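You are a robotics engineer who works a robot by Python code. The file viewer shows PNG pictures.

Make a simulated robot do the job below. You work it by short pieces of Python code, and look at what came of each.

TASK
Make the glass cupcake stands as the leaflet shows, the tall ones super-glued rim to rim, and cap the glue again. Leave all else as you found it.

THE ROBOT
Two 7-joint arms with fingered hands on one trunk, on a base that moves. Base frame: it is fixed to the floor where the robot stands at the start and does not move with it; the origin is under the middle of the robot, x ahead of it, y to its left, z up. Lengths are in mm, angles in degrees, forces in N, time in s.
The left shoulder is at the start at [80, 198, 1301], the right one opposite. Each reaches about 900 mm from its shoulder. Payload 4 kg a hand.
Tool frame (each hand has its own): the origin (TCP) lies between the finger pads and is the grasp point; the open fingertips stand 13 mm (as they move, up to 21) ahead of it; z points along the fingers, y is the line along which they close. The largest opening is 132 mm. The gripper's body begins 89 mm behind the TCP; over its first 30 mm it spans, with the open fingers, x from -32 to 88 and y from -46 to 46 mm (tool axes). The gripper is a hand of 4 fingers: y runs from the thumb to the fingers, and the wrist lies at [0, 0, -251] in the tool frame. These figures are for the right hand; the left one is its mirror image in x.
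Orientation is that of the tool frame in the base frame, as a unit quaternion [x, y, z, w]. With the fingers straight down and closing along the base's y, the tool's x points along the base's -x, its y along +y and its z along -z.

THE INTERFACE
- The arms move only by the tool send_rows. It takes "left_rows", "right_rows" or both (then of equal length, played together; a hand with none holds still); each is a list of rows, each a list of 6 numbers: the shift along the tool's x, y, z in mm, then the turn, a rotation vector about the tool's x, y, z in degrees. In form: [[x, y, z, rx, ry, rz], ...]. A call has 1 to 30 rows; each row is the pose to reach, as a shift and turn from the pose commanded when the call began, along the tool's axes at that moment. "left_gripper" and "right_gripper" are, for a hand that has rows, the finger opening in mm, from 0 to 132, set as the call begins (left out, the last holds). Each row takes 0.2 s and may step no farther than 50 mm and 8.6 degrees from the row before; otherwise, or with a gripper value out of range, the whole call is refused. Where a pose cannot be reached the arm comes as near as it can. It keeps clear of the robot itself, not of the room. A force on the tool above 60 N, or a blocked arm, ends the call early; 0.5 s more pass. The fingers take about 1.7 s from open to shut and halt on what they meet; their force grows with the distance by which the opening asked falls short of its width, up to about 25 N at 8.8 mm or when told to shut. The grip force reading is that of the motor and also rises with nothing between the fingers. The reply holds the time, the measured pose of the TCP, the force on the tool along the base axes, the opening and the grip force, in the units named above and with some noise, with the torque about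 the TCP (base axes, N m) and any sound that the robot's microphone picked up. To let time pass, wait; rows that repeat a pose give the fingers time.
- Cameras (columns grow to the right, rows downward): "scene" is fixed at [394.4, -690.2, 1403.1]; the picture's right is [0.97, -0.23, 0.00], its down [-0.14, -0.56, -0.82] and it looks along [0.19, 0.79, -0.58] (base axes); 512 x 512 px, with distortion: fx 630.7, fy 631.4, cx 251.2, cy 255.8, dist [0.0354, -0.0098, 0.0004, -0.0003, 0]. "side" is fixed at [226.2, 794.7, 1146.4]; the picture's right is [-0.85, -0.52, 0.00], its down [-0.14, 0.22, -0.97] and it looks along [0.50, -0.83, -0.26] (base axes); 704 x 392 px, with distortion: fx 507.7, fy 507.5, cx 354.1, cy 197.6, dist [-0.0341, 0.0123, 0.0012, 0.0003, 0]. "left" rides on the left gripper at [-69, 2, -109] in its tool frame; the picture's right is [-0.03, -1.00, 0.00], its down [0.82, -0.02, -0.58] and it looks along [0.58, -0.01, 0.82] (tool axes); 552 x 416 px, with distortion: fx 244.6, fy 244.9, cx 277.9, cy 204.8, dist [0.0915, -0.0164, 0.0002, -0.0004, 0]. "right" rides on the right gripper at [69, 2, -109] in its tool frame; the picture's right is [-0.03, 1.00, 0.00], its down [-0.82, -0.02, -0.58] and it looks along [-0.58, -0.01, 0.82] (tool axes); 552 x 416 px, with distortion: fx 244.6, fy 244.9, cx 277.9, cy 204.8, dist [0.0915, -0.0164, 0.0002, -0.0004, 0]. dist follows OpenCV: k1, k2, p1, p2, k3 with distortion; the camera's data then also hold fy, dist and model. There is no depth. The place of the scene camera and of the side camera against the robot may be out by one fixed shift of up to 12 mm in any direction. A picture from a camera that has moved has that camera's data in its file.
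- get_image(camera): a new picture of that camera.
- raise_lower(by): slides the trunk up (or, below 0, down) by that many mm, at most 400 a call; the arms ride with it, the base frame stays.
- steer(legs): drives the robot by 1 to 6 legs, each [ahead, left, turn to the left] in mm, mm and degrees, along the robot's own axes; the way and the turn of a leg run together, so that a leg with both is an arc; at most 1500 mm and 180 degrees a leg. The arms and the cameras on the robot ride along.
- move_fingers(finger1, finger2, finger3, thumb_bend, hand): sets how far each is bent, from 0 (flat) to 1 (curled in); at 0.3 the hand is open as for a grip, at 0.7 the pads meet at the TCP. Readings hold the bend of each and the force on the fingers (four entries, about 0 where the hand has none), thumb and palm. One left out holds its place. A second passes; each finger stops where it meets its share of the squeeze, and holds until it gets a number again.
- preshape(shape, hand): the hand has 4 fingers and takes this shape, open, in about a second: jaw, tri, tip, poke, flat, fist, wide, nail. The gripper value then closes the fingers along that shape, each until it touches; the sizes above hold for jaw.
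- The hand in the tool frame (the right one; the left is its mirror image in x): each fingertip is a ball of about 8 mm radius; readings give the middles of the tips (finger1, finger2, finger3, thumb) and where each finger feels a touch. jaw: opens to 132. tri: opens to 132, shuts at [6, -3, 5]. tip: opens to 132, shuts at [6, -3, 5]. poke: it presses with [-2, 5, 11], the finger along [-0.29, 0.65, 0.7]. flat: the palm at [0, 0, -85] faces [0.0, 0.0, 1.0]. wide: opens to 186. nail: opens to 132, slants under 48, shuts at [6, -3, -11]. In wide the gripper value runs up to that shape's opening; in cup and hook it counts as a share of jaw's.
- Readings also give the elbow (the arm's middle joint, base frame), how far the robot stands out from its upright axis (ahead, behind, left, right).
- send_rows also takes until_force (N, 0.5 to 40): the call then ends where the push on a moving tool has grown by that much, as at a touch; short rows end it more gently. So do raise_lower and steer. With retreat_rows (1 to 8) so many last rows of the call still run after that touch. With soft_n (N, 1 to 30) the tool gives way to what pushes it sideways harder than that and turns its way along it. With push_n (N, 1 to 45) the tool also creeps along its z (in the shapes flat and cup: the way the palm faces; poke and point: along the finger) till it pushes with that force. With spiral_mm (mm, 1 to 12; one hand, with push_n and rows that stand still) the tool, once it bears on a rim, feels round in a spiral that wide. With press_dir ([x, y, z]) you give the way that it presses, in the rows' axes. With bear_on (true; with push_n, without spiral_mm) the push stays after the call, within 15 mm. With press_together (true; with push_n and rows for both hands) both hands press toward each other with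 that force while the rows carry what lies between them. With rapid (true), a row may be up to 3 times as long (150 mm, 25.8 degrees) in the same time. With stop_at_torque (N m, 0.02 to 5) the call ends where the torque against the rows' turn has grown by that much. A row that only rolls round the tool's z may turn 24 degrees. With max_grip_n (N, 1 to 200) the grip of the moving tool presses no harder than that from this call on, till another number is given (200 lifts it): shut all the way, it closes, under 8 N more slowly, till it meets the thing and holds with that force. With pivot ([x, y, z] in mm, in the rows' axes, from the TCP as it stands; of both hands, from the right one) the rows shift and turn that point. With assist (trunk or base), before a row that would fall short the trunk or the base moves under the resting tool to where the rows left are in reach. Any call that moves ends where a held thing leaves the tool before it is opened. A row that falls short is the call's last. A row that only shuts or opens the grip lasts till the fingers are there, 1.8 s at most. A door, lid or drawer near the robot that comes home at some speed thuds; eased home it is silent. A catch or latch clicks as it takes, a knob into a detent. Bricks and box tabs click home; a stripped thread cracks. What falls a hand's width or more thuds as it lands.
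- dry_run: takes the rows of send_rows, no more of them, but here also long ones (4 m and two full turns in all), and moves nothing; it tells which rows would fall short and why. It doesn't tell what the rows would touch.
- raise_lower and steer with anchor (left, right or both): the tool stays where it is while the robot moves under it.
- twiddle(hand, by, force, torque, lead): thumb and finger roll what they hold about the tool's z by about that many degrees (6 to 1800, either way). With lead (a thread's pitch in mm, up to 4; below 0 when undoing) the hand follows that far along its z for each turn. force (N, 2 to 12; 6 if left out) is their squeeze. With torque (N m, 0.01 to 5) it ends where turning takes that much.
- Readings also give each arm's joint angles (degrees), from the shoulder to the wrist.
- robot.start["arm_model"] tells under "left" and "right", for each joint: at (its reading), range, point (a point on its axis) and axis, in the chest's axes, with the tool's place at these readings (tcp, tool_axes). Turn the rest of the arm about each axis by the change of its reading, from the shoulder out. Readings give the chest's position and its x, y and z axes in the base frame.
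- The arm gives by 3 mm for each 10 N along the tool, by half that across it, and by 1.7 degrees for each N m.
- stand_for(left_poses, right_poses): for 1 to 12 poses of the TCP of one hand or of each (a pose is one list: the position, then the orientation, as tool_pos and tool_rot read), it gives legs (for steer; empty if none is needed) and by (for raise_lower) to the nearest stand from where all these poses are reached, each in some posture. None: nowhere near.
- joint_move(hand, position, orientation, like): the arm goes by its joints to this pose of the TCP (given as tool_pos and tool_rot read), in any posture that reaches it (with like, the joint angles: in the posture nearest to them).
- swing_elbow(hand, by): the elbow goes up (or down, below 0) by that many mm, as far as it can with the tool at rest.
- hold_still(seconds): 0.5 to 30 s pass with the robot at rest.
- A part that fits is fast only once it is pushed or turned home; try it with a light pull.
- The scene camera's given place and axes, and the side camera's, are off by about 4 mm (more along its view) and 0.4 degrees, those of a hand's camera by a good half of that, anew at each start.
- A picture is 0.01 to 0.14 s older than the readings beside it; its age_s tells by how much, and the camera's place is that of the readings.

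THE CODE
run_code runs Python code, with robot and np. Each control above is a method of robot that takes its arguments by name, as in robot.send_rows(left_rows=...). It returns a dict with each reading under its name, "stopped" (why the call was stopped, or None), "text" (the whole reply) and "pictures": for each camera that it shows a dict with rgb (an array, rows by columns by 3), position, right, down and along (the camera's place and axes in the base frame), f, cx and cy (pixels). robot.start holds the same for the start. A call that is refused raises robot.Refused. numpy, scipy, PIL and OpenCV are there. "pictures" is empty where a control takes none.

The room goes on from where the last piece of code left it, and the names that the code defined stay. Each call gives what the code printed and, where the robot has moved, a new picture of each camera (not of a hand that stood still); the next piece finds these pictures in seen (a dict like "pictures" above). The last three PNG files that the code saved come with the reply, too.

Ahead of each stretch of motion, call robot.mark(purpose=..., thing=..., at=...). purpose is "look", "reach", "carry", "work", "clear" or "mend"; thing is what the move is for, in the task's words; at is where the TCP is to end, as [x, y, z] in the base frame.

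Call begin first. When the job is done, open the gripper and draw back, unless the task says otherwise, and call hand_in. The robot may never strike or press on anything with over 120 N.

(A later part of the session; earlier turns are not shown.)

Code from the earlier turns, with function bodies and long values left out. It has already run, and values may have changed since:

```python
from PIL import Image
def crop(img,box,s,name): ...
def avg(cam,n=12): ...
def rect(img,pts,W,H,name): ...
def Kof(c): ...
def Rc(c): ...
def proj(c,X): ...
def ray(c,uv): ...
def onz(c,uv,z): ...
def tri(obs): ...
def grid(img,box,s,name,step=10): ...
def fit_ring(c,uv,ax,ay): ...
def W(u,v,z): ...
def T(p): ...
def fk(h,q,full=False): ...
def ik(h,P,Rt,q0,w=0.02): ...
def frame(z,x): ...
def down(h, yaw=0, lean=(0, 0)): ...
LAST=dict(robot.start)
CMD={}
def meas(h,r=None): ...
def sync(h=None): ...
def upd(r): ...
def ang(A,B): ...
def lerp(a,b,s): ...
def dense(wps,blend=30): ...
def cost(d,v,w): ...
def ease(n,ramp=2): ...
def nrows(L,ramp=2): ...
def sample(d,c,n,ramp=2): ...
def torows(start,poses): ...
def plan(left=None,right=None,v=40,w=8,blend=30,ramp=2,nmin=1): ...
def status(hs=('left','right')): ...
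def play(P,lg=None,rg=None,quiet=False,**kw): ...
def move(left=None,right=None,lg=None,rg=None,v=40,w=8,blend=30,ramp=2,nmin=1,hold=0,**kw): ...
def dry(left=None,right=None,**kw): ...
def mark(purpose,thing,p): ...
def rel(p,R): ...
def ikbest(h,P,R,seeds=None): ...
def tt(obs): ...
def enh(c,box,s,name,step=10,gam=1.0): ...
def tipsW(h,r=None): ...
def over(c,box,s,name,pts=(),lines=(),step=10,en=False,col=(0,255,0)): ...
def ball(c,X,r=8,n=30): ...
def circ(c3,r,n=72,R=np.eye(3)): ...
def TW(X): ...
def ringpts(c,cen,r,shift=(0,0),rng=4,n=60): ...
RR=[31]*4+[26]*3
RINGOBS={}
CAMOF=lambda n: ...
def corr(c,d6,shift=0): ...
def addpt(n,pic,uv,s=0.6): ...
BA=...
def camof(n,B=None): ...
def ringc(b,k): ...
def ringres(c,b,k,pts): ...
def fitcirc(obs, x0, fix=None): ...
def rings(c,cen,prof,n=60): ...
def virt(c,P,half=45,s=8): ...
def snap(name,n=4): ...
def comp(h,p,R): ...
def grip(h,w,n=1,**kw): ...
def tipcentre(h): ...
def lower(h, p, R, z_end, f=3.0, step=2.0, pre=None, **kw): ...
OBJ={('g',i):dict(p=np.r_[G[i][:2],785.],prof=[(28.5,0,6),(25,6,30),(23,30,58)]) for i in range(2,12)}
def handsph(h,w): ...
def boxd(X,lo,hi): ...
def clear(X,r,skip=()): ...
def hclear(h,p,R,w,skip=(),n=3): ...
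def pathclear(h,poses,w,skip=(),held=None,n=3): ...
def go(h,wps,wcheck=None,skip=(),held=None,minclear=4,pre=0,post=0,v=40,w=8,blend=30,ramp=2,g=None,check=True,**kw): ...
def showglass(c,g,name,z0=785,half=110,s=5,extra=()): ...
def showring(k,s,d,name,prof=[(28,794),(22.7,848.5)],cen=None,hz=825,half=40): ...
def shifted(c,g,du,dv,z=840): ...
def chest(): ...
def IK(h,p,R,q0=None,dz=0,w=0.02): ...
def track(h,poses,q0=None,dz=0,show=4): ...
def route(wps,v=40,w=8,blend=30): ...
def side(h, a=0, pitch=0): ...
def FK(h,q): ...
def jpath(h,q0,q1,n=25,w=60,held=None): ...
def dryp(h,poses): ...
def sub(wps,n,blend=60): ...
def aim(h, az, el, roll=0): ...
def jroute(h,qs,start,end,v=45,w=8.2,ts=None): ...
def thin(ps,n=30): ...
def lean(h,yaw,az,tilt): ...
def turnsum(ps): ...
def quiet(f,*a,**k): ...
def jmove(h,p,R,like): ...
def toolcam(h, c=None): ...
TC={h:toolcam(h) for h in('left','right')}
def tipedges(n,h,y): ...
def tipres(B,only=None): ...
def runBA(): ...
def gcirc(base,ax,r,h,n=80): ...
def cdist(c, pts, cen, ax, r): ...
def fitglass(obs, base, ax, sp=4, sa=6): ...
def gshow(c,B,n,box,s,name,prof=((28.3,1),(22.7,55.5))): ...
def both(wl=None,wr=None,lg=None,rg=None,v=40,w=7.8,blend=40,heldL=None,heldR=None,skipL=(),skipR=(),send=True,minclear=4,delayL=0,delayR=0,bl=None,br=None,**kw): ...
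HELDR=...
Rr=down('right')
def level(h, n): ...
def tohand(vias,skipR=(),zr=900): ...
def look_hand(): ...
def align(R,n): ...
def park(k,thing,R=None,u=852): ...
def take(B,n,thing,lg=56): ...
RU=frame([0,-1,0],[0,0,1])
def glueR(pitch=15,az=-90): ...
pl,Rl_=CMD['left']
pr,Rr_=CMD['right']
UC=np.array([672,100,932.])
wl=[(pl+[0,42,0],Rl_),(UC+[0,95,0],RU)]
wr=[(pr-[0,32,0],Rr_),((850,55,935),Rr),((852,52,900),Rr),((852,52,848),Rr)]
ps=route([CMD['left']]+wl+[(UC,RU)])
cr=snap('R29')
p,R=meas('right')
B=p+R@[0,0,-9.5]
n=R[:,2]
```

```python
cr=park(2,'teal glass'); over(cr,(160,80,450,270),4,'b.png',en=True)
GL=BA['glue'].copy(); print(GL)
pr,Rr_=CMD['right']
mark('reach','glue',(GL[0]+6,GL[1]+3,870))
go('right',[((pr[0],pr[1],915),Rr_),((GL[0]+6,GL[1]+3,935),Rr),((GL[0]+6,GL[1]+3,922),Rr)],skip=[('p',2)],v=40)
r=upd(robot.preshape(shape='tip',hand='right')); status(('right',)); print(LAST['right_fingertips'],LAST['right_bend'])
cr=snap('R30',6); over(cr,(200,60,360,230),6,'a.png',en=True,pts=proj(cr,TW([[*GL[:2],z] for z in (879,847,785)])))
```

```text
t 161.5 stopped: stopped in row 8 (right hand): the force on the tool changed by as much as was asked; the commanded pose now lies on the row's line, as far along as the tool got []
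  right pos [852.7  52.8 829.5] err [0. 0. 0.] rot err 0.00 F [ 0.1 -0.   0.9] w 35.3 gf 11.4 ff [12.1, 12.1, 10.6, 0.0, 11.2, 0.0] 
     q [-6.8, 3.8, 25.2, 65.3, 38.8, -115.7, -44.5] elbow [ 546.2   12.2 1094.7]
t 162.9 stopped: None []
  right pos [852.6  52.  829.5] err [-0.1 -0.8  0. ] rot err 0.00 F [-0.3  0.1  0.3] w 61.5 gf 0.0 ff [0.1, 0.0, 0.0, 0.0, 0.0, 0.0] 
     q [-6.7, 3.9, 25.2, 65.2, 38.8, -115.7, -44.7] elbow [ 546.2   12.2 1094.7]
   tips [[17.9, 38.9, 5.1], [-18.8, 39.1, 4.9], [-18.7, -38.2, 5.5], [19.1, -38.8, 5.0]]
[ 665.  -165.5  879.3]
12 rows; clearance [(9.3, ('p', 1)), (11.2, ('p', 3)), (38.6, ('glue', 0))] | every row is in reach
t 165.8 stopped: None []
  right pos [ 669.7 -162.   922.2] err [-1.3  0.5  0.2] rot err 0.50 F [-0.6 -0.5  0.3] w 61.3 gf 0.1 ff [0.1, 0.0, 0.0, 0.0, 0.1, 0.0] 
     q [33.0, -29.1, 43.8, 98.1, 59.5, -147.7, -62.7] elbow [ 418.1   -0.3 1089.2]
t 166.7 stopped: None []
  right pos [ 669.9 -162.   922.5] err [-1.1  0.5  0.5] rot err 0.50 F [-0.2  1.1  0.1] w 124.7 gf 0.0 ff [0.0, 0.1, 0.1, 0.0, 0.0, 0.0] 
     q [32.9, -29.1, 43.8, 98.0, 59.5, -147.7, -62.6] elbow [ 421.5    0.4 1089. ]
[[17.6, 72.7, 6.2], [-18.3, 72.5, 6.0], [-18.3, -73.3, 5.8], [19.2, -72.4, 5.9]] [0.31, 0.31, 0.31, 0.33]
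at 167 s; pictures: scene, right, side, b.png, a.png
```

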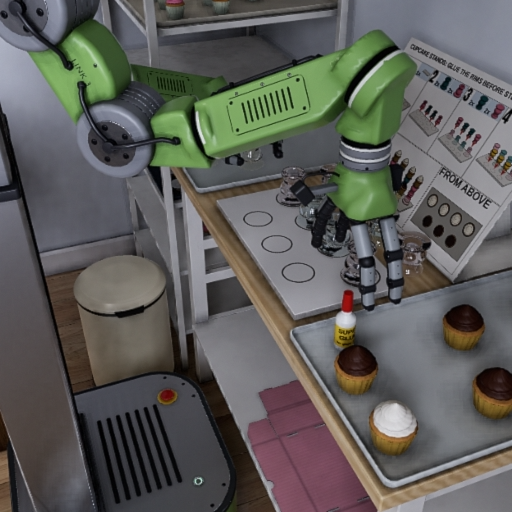

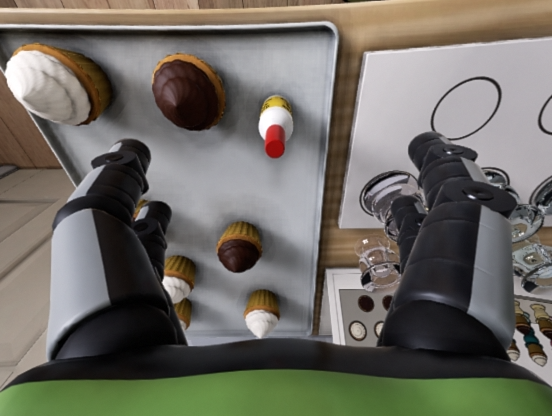

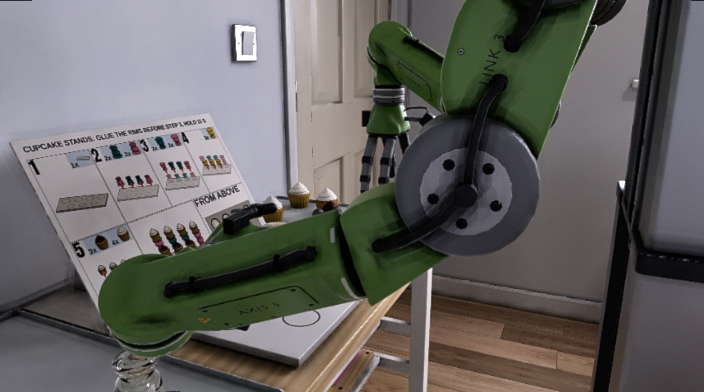

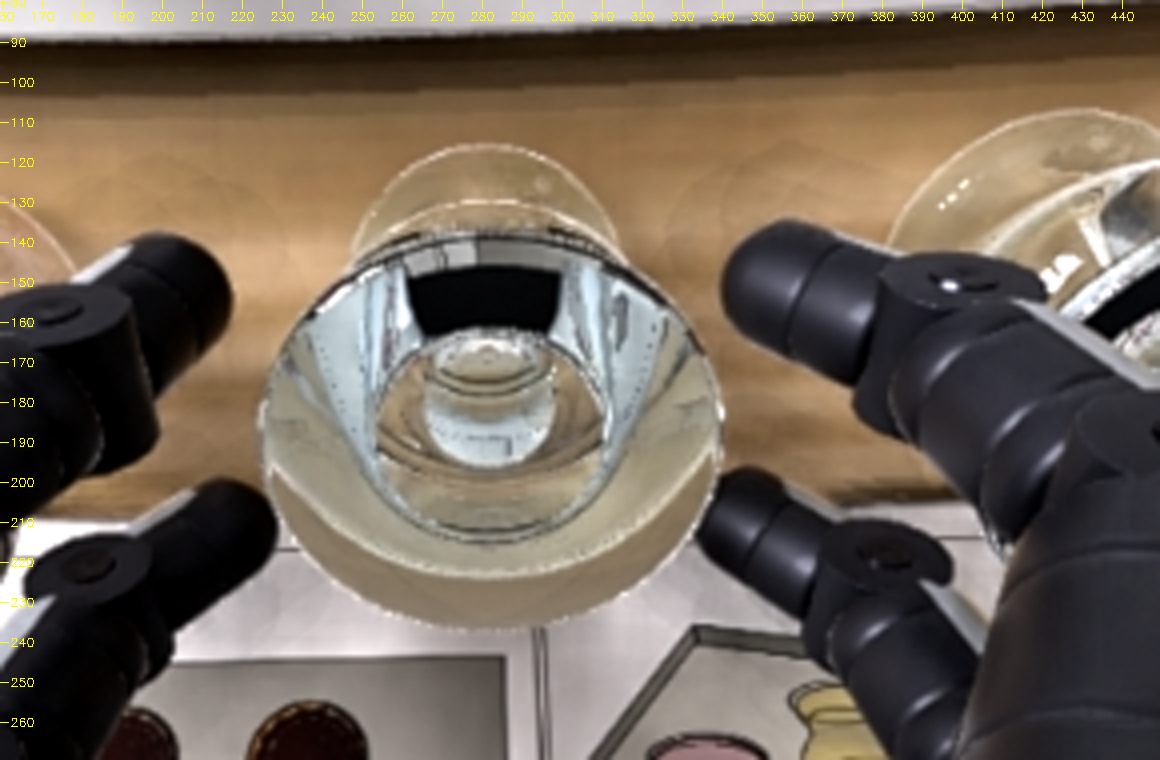

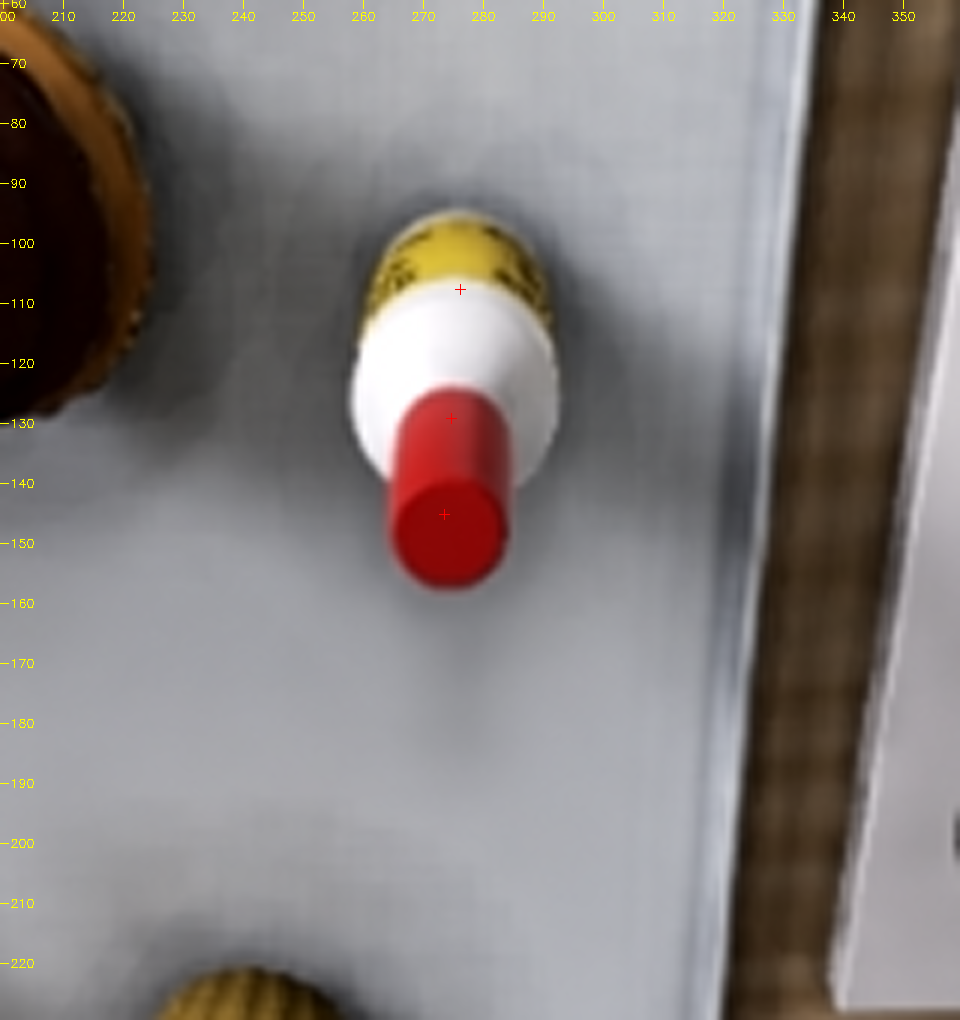

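```python
RINGOBS['R30']=[ringpts(cr,ringc(BA['board'],k),RR[k],rng=6,n=60) if k in (6,) else np.zeros((0,2)) for k in range(7)]; print([len(x) for x in RINGOBS['R30']])
addpt('glue','R30',(274.5,148.7),0.5)
over(cr,(0,20,330,350),4,'b.png')
import contextlib
quiet(runBA); print(BA['glue'],BA['right'],BA['pR30'],BA['board'])
GL=BA['glue'].copy()
go('right',[comp('right',(GL[0]+6,GL[1]+3,897),Rr)],v=10,g=36,wcheck=40,skip=[('glue',0)],post=2)
print(LAST['right_fingertips'],LAST['right_bend'])
cr=snap('R31',6); over(cr,(150,60,410,280),4,'a.png',en=True,pts=proj(cr,TW([[*GL[:2],z] for z in (880,848,785)])))
```

```text
[0, 0, 0, 0, 0, 0, 53]
[ 666.1 -164.6  879. ] [ 0.5  3.3 -3.   0.1  0.2  0. ] [ 0.2 -0.6 -0.3 -0.1 -0.1  0. ] [716.   95.9 793.1   0.2  31.   26.    1. ]
7 rows; clearance [(41.6, ('c', 'C1')), (86.6, 'table'), (93.6, ('g', 1))] | every row is in reach
t 168.6 stopped: None []
  right pos [ 673.  -161.9  897.6] err [-0.1  0.2  1.1] rot err 0.47 F [ 0.4 -0.7 -0.5] w 37.8 gf 0.1 ff [0.0, 0.0, 0.1, 0.0, 0.0, 0.0] 
     q [33.2, -26.3, 37.8, 97.9, 54.7, -140.7, -68.1] elbow [ 418.3    1.3 1082.1]
[[17.9, 25.6, 6.0], [-17.8, 25.5, 5.1], [-18.3, -25.1, 5.4], [18.4, -28.5, 5.5]] [0.6, 0.59, 0.6, 0.58]
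at 169 s; pictures: scene, right, side, b.png, a.png
```

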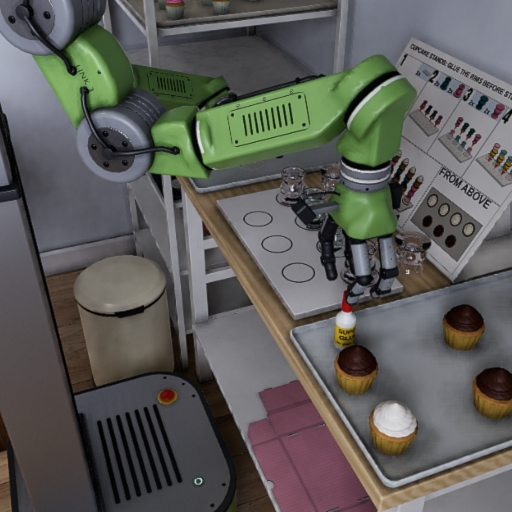

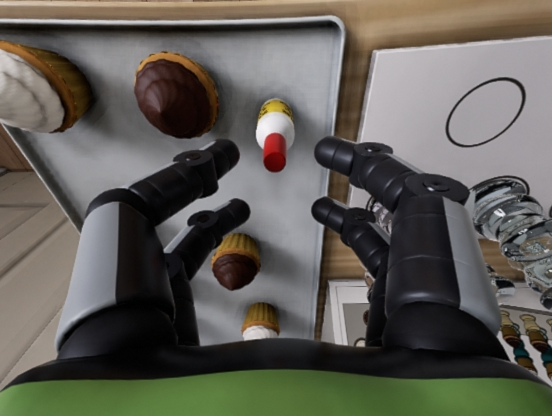

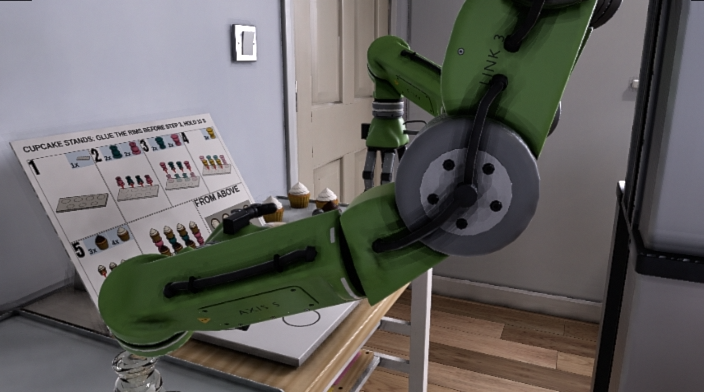

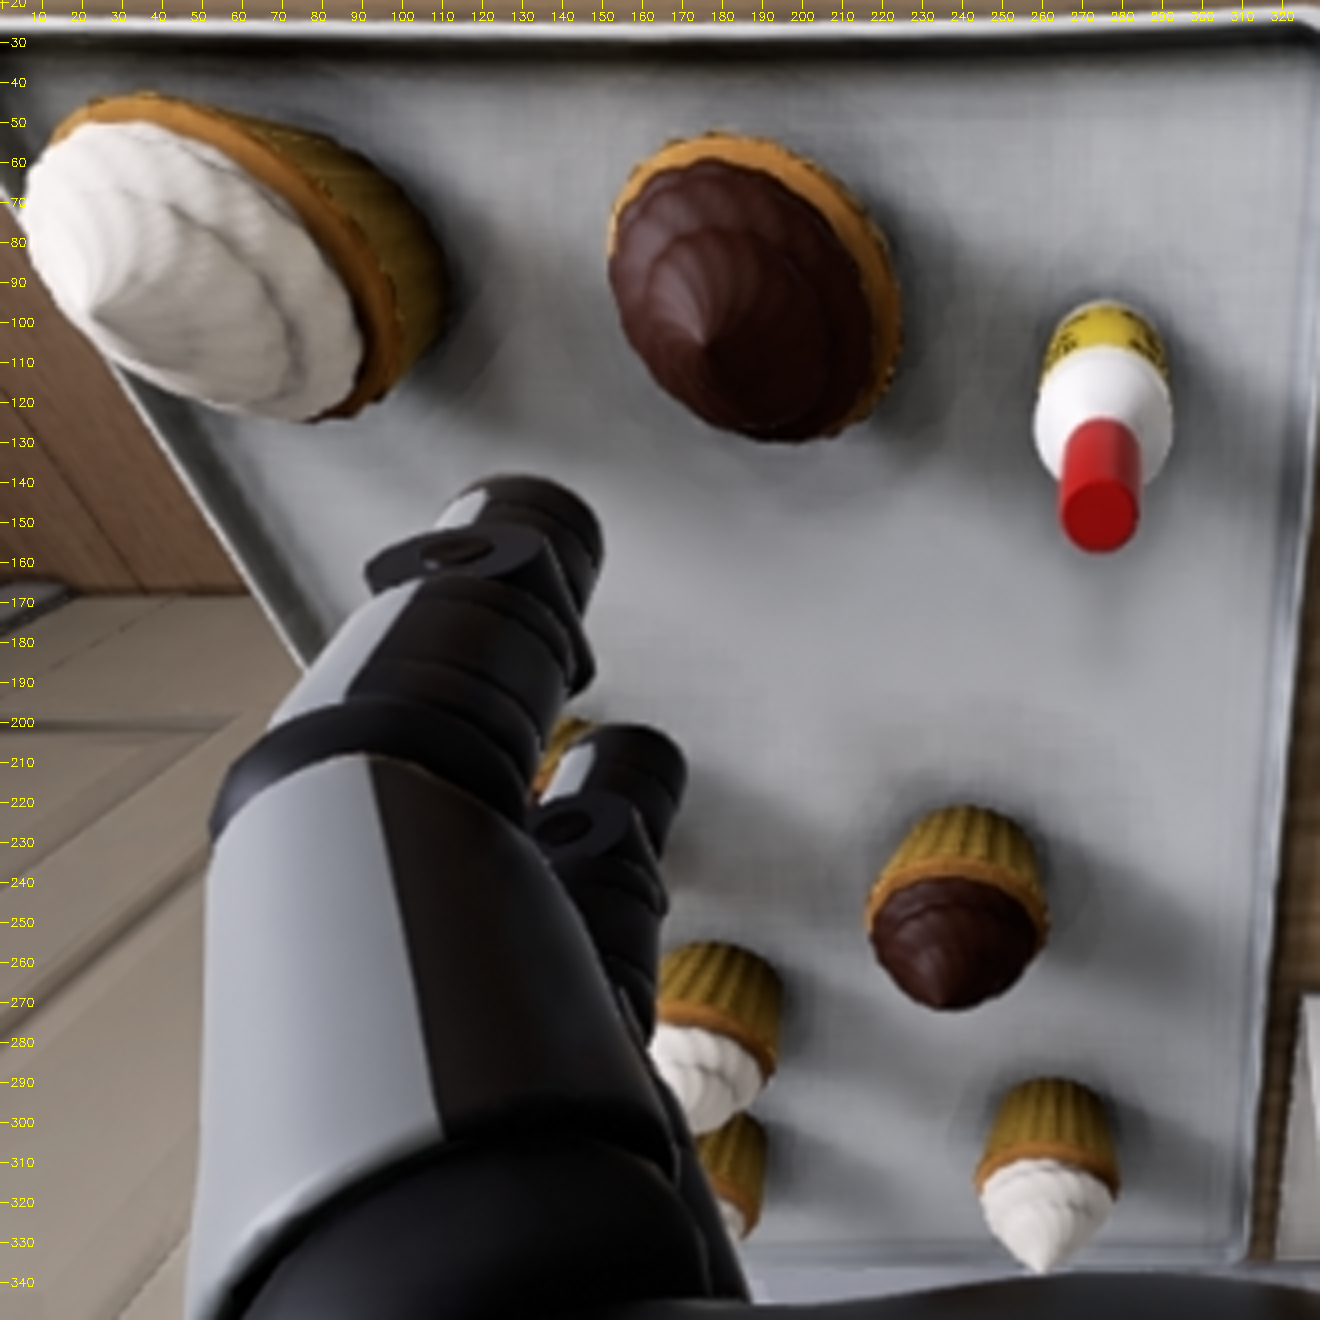

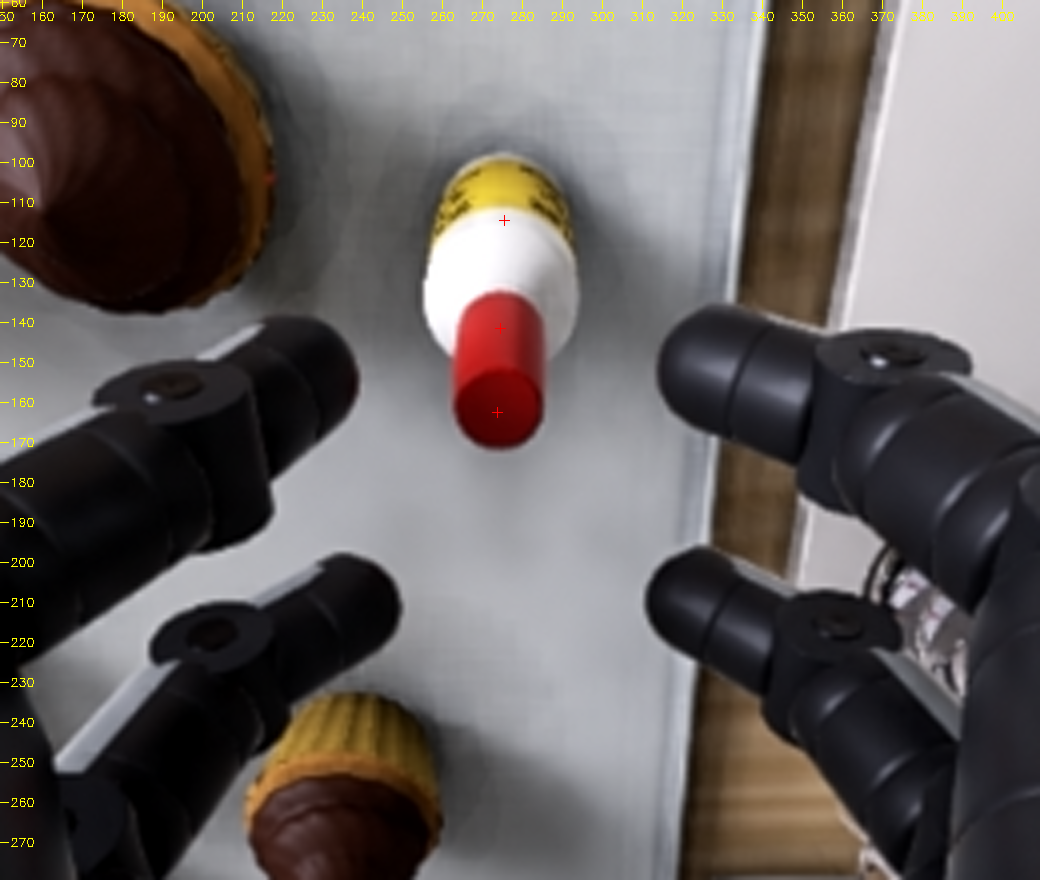

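```python
grip('right',18); print(LAST['right_bend'])
cr=snap('R32',6); over(cr,(150,60,410,280),4,'a.png',en=True,pts=proj(cr,TW([[*GL[:2],z] for z in (880,848,785)])))
print([l for l in LAST['text'].split('\n') if 'allow' in l])
```

```text
t 169.9 stopped: None []
  right pos [ 673.  -161.9  897.6] err [-0.1  0.2  1.1] rot err 0.47 F [ 0.2 -0.8 -0.2] w 15.9 gf 0.1 ff [0.1, 0.1, 0.1, 0.1, 0.1, 0.0] 
     q [33.2, -26.3, 37.8, 97.9, 54.7, -140.7, -68.1] elbow [ 418.3    1.3 1082.1]
   tips [[18.5, 15.8, 5.3], [-18.1, 16.7, 5.0], [-18.4, -16.0, 4.8], [18.8, -17.2, 5.5]]
[0.65, 0.65, 0.65, 0.65]
["right joints allow a turn about the tool's z of: [190.0, -110.0]"]
at 170 s; pictures: scene, right, side, a.png
```

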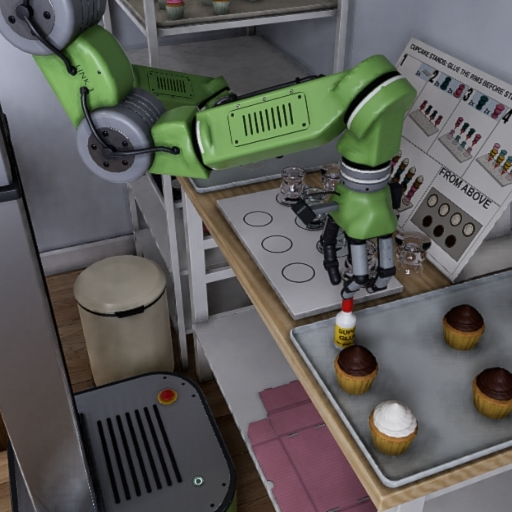

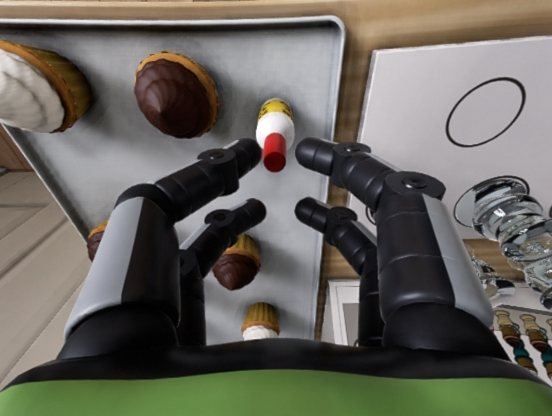

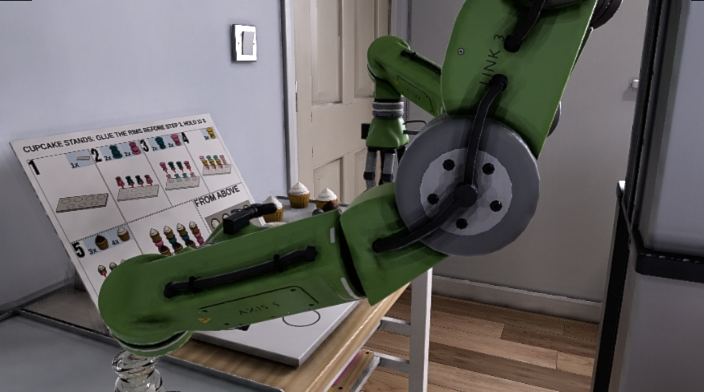

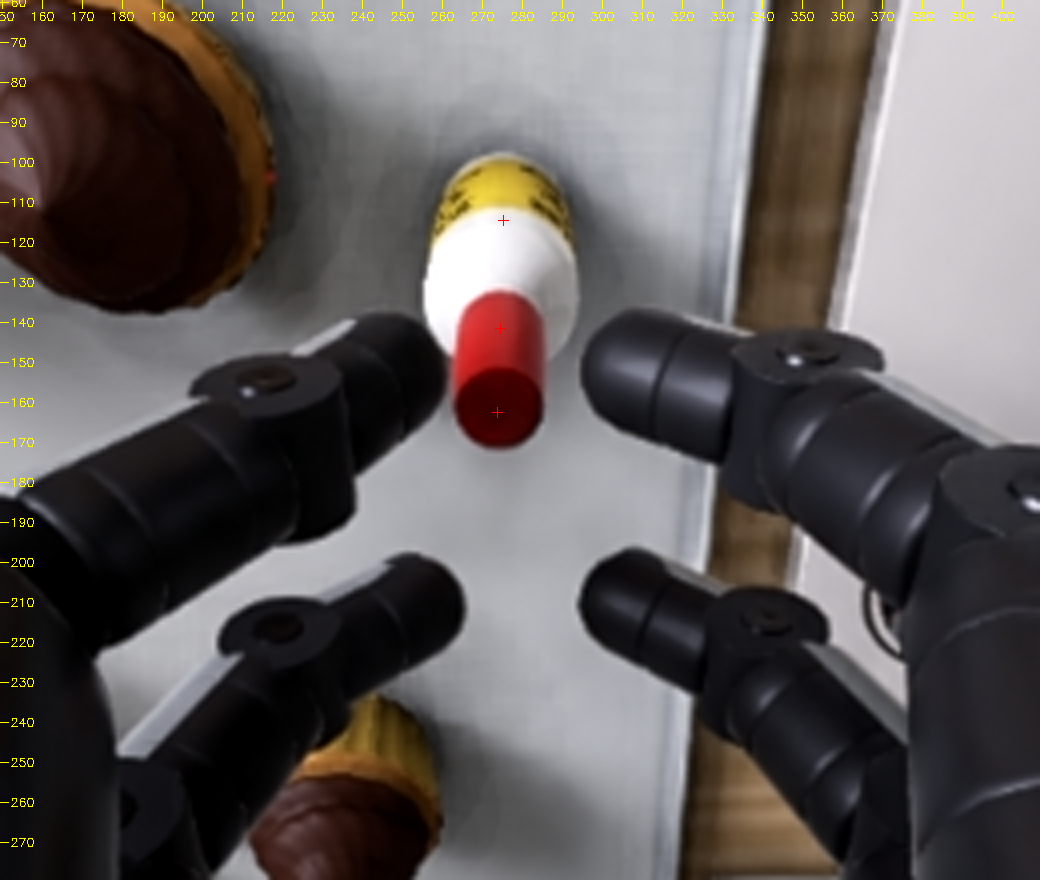

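```python
GL=np.array([665.7,-164.6,879.5]); PIN=np.array([18.3,0,5.])
tg=np.r_[GL[:2],866]-Rr@PIN; print(tg)
mark('reach','glue',tg)
go('right',[comp('right',tg+[0,0,20],Rr),comp('right',tg,Rr)],v=10,g=30,wcheck=30,skip=[('glue',0)],blend=8)
cr=snap('R33',6); over(cr,(210,80,350,230),6,'a.png',en=True,pts=list(proj(cr,TW([[*GL[:2],z] for z in (879.5,866,848)])))+list(proj(corr(TC['right'],BA['right']),[[18.3,0,5],[18.3,0,-8.5]])))
print(LAST['right_fingertips'])
```

```text
[ 684.  -164.6  871. ]
6 rows; clearance [(28.8, ('c', 'C1')), (61.6, 'table'), (81.1, ('g', 1))] | every row is in reach
t 171.4 stopped: None []
  right pos [ 683.8 -164.8  870.1] err [-0.3  0.1  0.2] rot err 0.23 F [ 0.8 -0.5  0.1] w 27.9 gf 0.0 ff [0.0, 0.0, 0.0, 0.1, 0.0, 0.0] 
     q [32.6, -22.3, 32.8, 95.1, 49.7, -133.8, -72.9] elbow [ 425.2   -4.7 1077.7]
[[17.7, 22.9, 4.8], [-17.6, 22.7, 4.8], [-17.2, -23.1, 4.9], [19.1, -21.9, 6.3]]
at 171 s; pictures: scene, right, side, a.png
```

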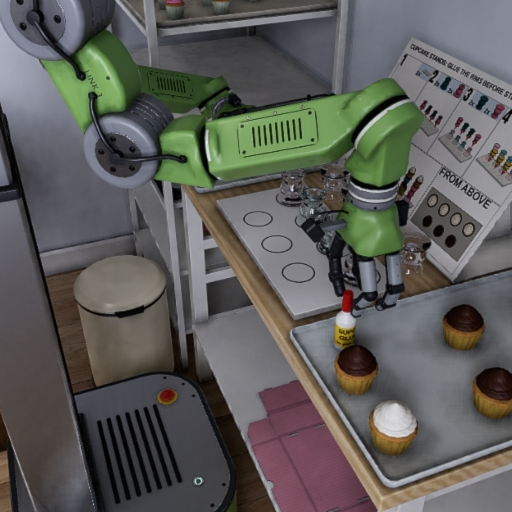

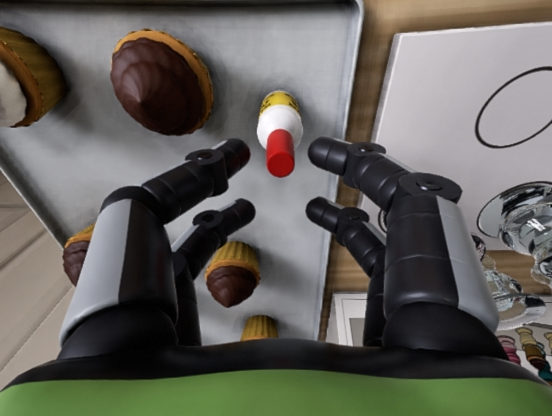

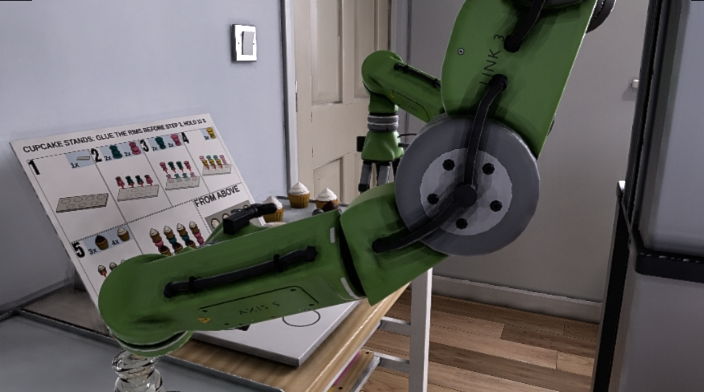

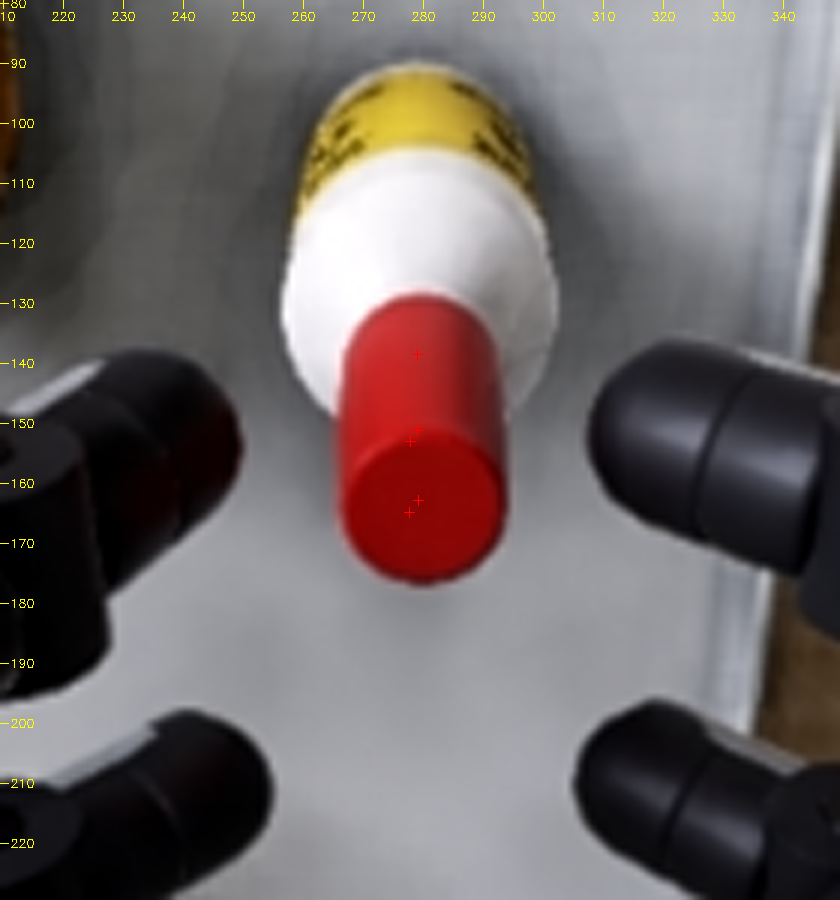

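```python
grip('right',0,n=3,max_grip_n=14); print(LAST['right_touch'],LAST['right_bend'])
cr=snap('R34',6); over(cr,(210,80,350,230),6,'a.png',en=True,pts=list(proj(corr(TC['right'],BA['right']),[[18.3,0,5],[18.3,0,-8.5]])))
```

```text
t 173.1 stopped: None []
  right pos [ 683.8 -164.9  870.2] err [-0.3 -0.   0.3] rot err 0.29 F [ 0.2  0.2 -0.1] w 5.3 gf 13.7 ff [11.0, 0.1, 0.0, 0.1, 11.0, 0.0] 
     q [32.6, -22.3, 32.8, 95.2, 49.7, -133.8, -73.0] elbow [ 425.2   -4.7 1077.7]
   tips [[18.6, 14.7, 5.0], [-17.6, 5.6, 4.7], [-17.8, -5.0, 4.1], [19.5, -11.0, 4.6]]
[[19.5, 8.8, 5.2], None, None, [17.8, -6.1, 4.9]] [0.66, 0.71, 0.71, 0.68]
at 173 s; pictures: scene, right, side, a.png
```

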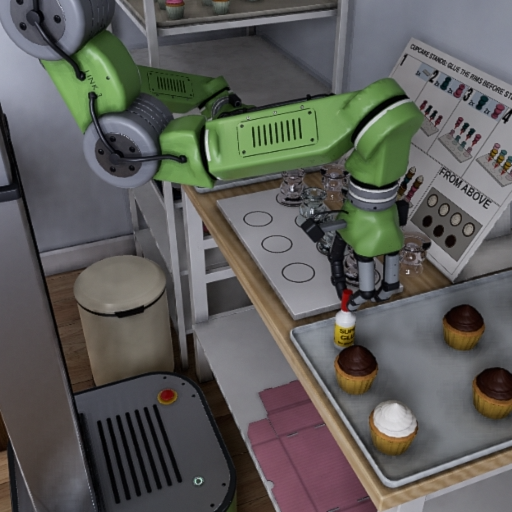

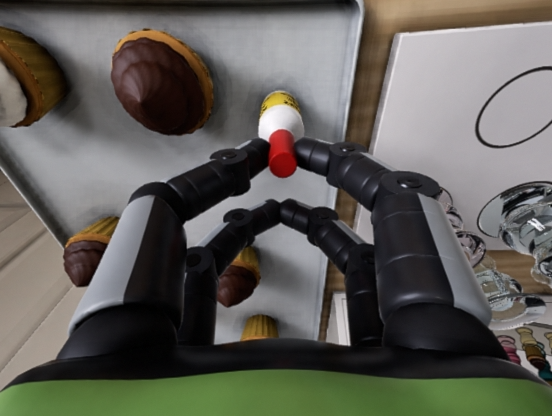

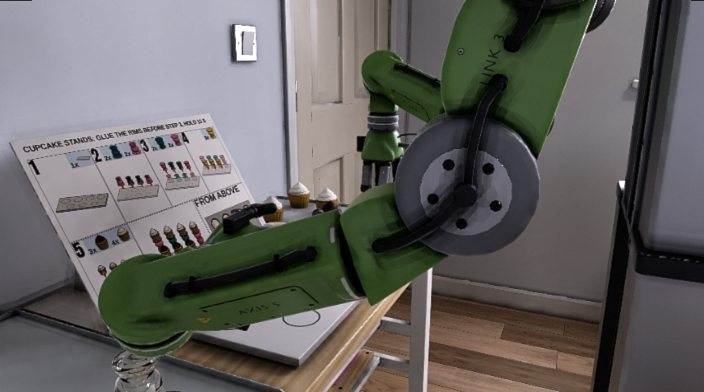

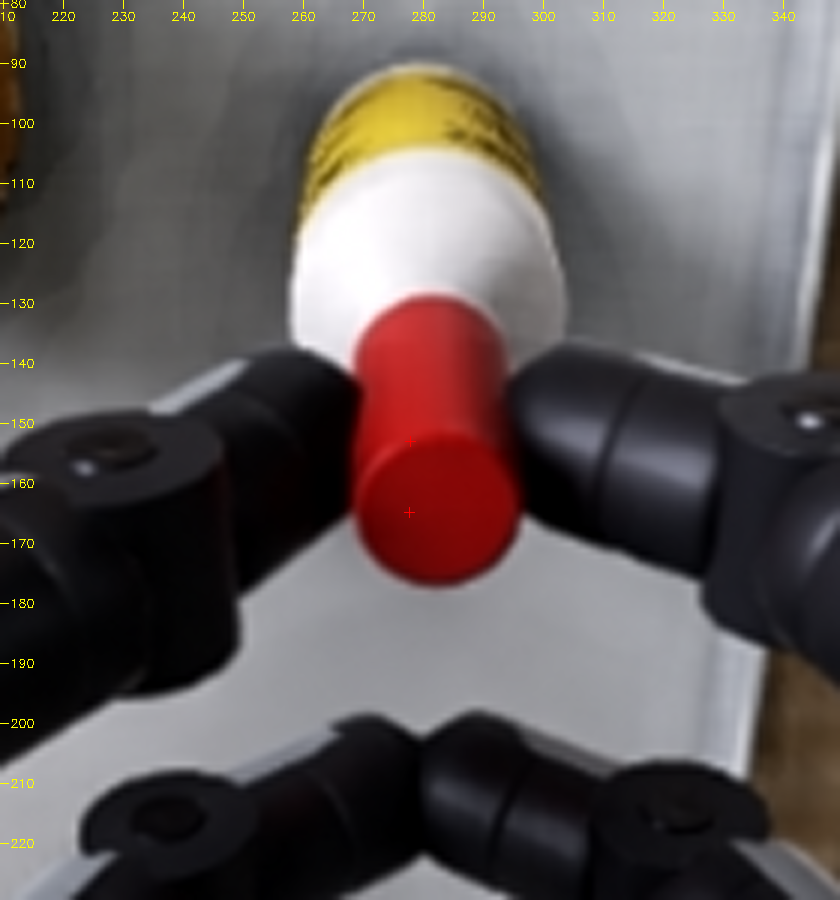

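```python
PIN=np.array([19.0,1.9,5.])
HOME=meas('right')[0]+meas('right')[1]@PIN; print('home pinch',HOME)
del OBJ[('glue',0)]
def capPose(P,yaw):
    R=down('right',yaw); return (np.array(P,float)-R@PIN,R)
AX=np.array([672,95,985.])
HELDB=np.array([[19,2,35,15],[19,2,55,15],[19,2,71,15]],float)
pr=CMD['right'][0]
wr=[(pr+[0,0,45],Rr),capPose([668,-60,965],-55),capPose(AX,-140)]
ps=route([CMD['right']]+wr,v=32,w=8); track('right',ps,show=3)
un=[capPose(AX,y) for y in np.linspace(-140,170,14)[1:]]
track('right',ps+un,show=6)
print(dryp('right',thin(ps,17)+un))
```

```text
home pinch [ 664.8 -163.   865.2]
right max err [0. 0.] max step [ 3.5  4.4  7.2  0.9  3.8  5.3 12.2]
     [  32.4  -22.7   34.6   94.9   51.6 -136.4  -71. ]
     [  10.8  -55.    76.2   89.8   57.1 -144.1   26.4]
     [ -20.1  -66.    89.7   84.2   52.6 -138.1  122.9]
right max err [0. 0.] max step [ 3.5  5.2  7.2  2.3  5.3  5.7 24.9]
     [  32.4  -22.7   34.6   94.9   51.6 -136.4  -71. ]
     [  21.8  -42.6   63.3   91.8   59.8 -147.6  -13.1]
     [   0.8  -62.3   82.9   88.1   53.6 -139.5   56.3]
     [ -19.   -66.    89.3   84.7   52.6 -138.1  119.3]
     [ -19.5  -41.    68.1   91.    74.3 -164.     1.1]
     [ -23.7  -47.5   67.    98.6   74.3 -164.  -161.7]
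right hand would fall short: row 7, 8, 9, 10, 11, 12, 13, 14, 15, 16, 17, 18, 19, 20, 21, 22, 23, 24, 25, 26, 27, 28, 29, 30 (row 7: the arm would meet the robot's body; short by 14.0 mm and 7.0 degrees; another posture of the arm reaches the last pose; with assist the robot looks for a place from which the rows are in reach)
at 173 s; pictures: scene, side
```

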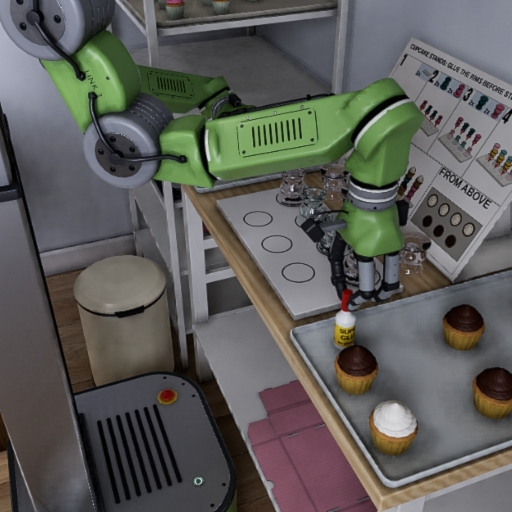

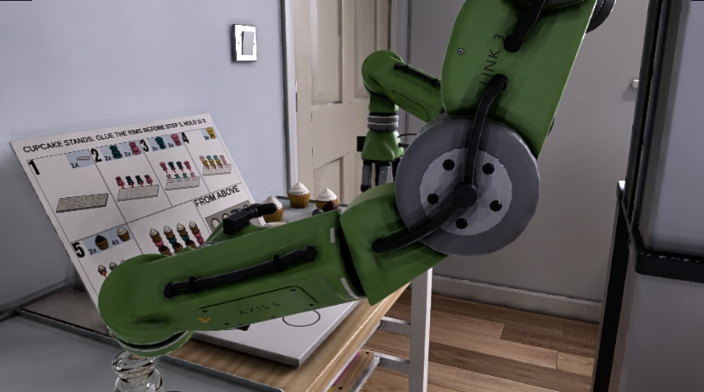

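```python
print(LAST['trunk travel left (down, up)'])
for dz in (35,50):
  for ax in ([672,95,985.],[680,80,980.]):
    AX=np.array(ax)-[0,0,dz]
    wr=[capPose([672,-60,960-dz],-55),capPose(AX,-150)]
    ps=route([CMD['right']]+wr,v=32,w=8); un=[capPose(AX,y) for y in np.linspace(-150,150,14)[1:]]
    print(dz,ax,dryp('right',thin(ps,17)+un)[:200])
    L=(np.array([ax[0],ax[1]+5,ax[2]-56-dz]),RU)
    print('    left',IK('left',*L),dryp('left',sub([CMD['left'],L],5))[:200])
```

```text
[-800.0, 40.0]
35 [672, 95, 985.0] every row is in reach
    left (array([  -9.1,   -2.1,  -11.9,   81.4,  123. ,  -98.6, -172. ]), np.float64(3.941174191382272), np.float64(0.8616363096539053)) left hand would fall short: row 5 (row 5: joint 7 at its end (1 is at the shoulder); short by 8.0 mm and 0.0 degrees; another posture of the arm reaches the last pose; with assist the robot looks for 
35 [680, 80, 980.0] every row is in reach
    left (array([ -11.5,   -0.2,  -12. ,   80. ,  121.9,  -95.9, -172. ]), np.float64(8.584891403496373), np.float64(1.9195850201293891)) left hand would fall short: row 5 (row 5: joint 7 at its end (1 is at the shoulder); short by 23.0 mm and 0.0 degrees; another posture of the arm reaches the last pose; with assist the robot looks for
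50 [672, 95, 985.0] every row is in reach
    left (array([  -8.4,   -1. ,  -12. ,   78.9,  122.6,  -99.9, -172. ]), np.float64(9.656769562628963), np.float64(2.0502351644656662)) left hand would fall short: row 5 (row 5: joint 7 at its end (1 is at the shoulder); short by 22.0 mm and 0.0 degrees; another posture of the arm reaches the last pose; with assist the robot looks for
50 [680, 80, 980.0] every row is in reach
    left (array([ -10.9,    0.8,  -12.1,   77.6,  121.5,  -97. , -172. ]), np.float64(14.374860813519376), np.float64(3.125035305908671)) left hand would fall short: row 4, 5 (row 4: joint 7 at its end (1 is at the shoulder); short by 11.0 mm and 0.0 degrees; another posture of the arm reaches the last pose; with assist the robot looks
at 173 s; pictures: scene, side
```

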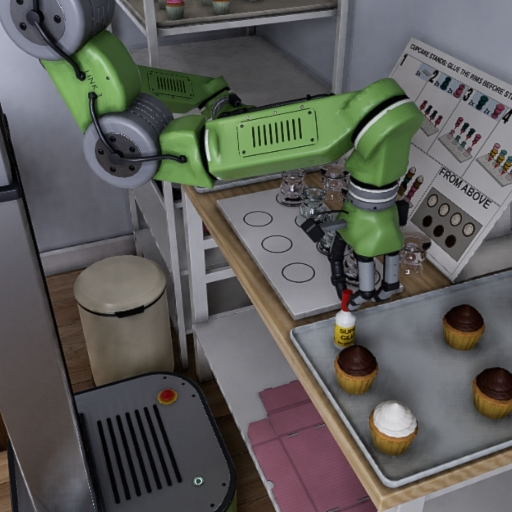

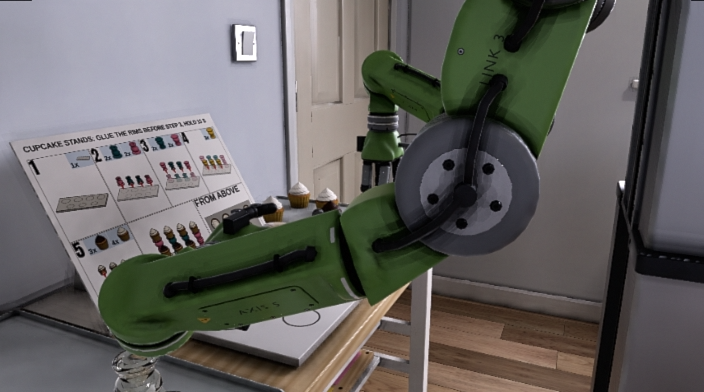

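```python
for dz in (0,20):
  for ax in ([672,130,975.],[672,150,975.],[675,150,985.],[672,165,980.]):
    AX=np.array(ax)-[0,0,dz]
    wr=[(pr+[0,0,30-dz],Rr),capPose([676,-60,925-dz],-45),capPose([676,60,950-dz],-100),capPose(AX,-150)]
    ps=route([CMD['right']]+wr,v=32,w=8); un=[capPose(AX,y) for y in np.linspace(-150,150,14)[1:]]
    print(dz,ax,dryp('right',thin(ps,17)+un)[:200])
    L=(np.array([ax[0],ax[1]+5,ax[2]-56-dz]),RU)
    print('    left',IK('left',*L)[0],dryp('left',sub([CMD['left'],L],5))[:130],hclear('left',L[0]+[0,0,dz],RU,40))
```

```text
0 [672, 130, 975.0] every row is in reach
    left [  -1.7  -20.4   21.4   67.4  124.9 -107.6 -167.2] every row is in reach [(27.2, ('g', 4)), (28.4, ('g', 2)), (33.0, 'table')]
0 [672, 150, 975.0] every row is in reach
    left [   2.8  -20.5   21.6   67.2  126.3 -113.7 -164.2] every row is in reach [(18.4, ('g', 2)), (24.2, ('g', 4)), (33.0, 'table')]
0 [675, 150, 985.0] every row is in reach
    left [   2.8  -21.3   22.7   68.8  126.4 -113.7 -162.3] every row is in reach [(27.9, ('g', 2)), (31.3, ('g', 4)), (43.0, 'table')]
0 [672, 165, 980.0] every row is in reach
    left [   6.2  -21.    22.4   67.9  127.7 -118.4 -160.8] every row is in reach [(18.1, ('g', 2)), (28.2, ('g', 4)), (38.0, 'table')]
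20 [672, 130, 975.0] every row is in reach
    left [  -1.7  -17.4   18.9   63.1  125.  -107.7 -171. ] every row is in reach [(27.2, ('g', 4)), (28.4, ('g', 2)), (33.0, 'table')]
20 [672, 150, 975.0] every row is in reach
    left [   2.8  -17.4   19.    62.9  126.  -113.6 -168.1] every row is in reach [(18.4, ('g', 2)), (24.2, ('g', 4)), (33.0, 'table')]
20 [675, 150, 985.0] every row is in reach
    left [   2.8  -18.4   20.3   64.7  126.1 -113.6 -166.1] every row is in reach [(27.9, ('g', 2)), (31.3, ('g', 4)), (43.0, 'table')]
20 [672, 165, 980.0] every row is in reach
    left [   6.2  -18.    19.8   63.7  127.2 -118.2 -164.7] every row is in reach [(18.1, ('g', 2)), (28.2, ('g', 4)), (38.0, 'table')]
at 173 s; pictures: scene, side
```

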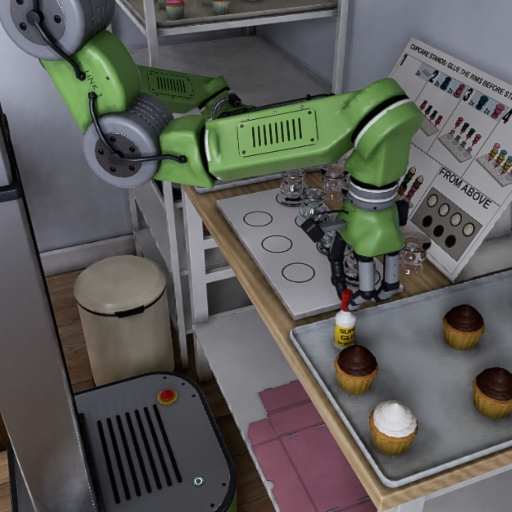

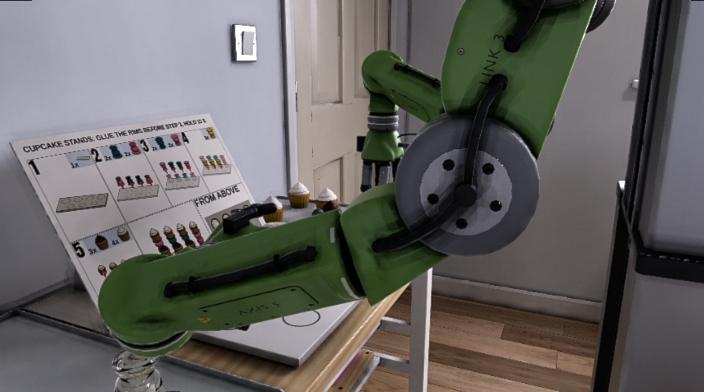

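```python
AX=np.array([675,140,982.])
wr=[(pr+[0,0,35],Rr),capPose([676,-60,928],-45),capPose([676,60,955],-100),capPose(AX,-150)]
mark('carry','glue',capPose(AX,-150)[0])
both(None,wr,heldR=HELDB,v=32,w=8,skipR=['table'],blend=30)
print(LAST['right_fingertips'],LAST['right_touch'])
cl=snap('L35',8); cr=snap('R35',4); s=snap('S35',6); d=snap('D35',6)
p,R=meas('right'); ax=p+R@PIN; print(ax)
mk=TW([ax+R[:,2]*k for k in (-14,0,17,33,80)])
im=over(cl,(210,40,350,240),6,'a.png',pts=proj(cl,mk),en=True)
Image.fromarray(over(cl,(210,40,350,240),6,None,en=0.7)).rotate(180).save('b.png')
over(cr,(210,80,350,230),6,'c.png',en=True,pts=proj(cr,mk))
```

```text
right 22 rows [(31.5, ('c', 'C1')), (48.6, ('g', 1)), (56.3, ('g', 7))]
hand to hand [296. 292. 276. 259. 242.] min after 37.0
['every row is in reach']
t 177.0 stopped: stopped in row 10 (left hand): the arm was blocked; the commanded pose is now the measured one []
  right pos [686.4 -67.9 936.4] err [0. 0. 0.] rot err 0.00 F [-0.3 -0.5 -0.4] w 5.2 gf 14.3 ff [11.9, 0.0, 0.0, 0.0, 11.9, 0.0] 
     q [13.6, -41.6, 58.0, 94.7, 55.6, -143.1, 1.7] elbow [ 394.6    3.1 1109.7]
[[18.6, 14.7, 5.0], [-17.6, 5.6, 4.7], [-17.8, -5.0, 4.1], [19.6, -10.0, 4.7]] [[20.0, 8.9, 4.9], None, None, [17.6, -3.9, 4.9]]
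[675.4 -52.4 931.1]
at 177 s; hardest press of base, trunk or arm so far: 101 N; pictures: scene, right, side, a.png, b.png, c.png
```

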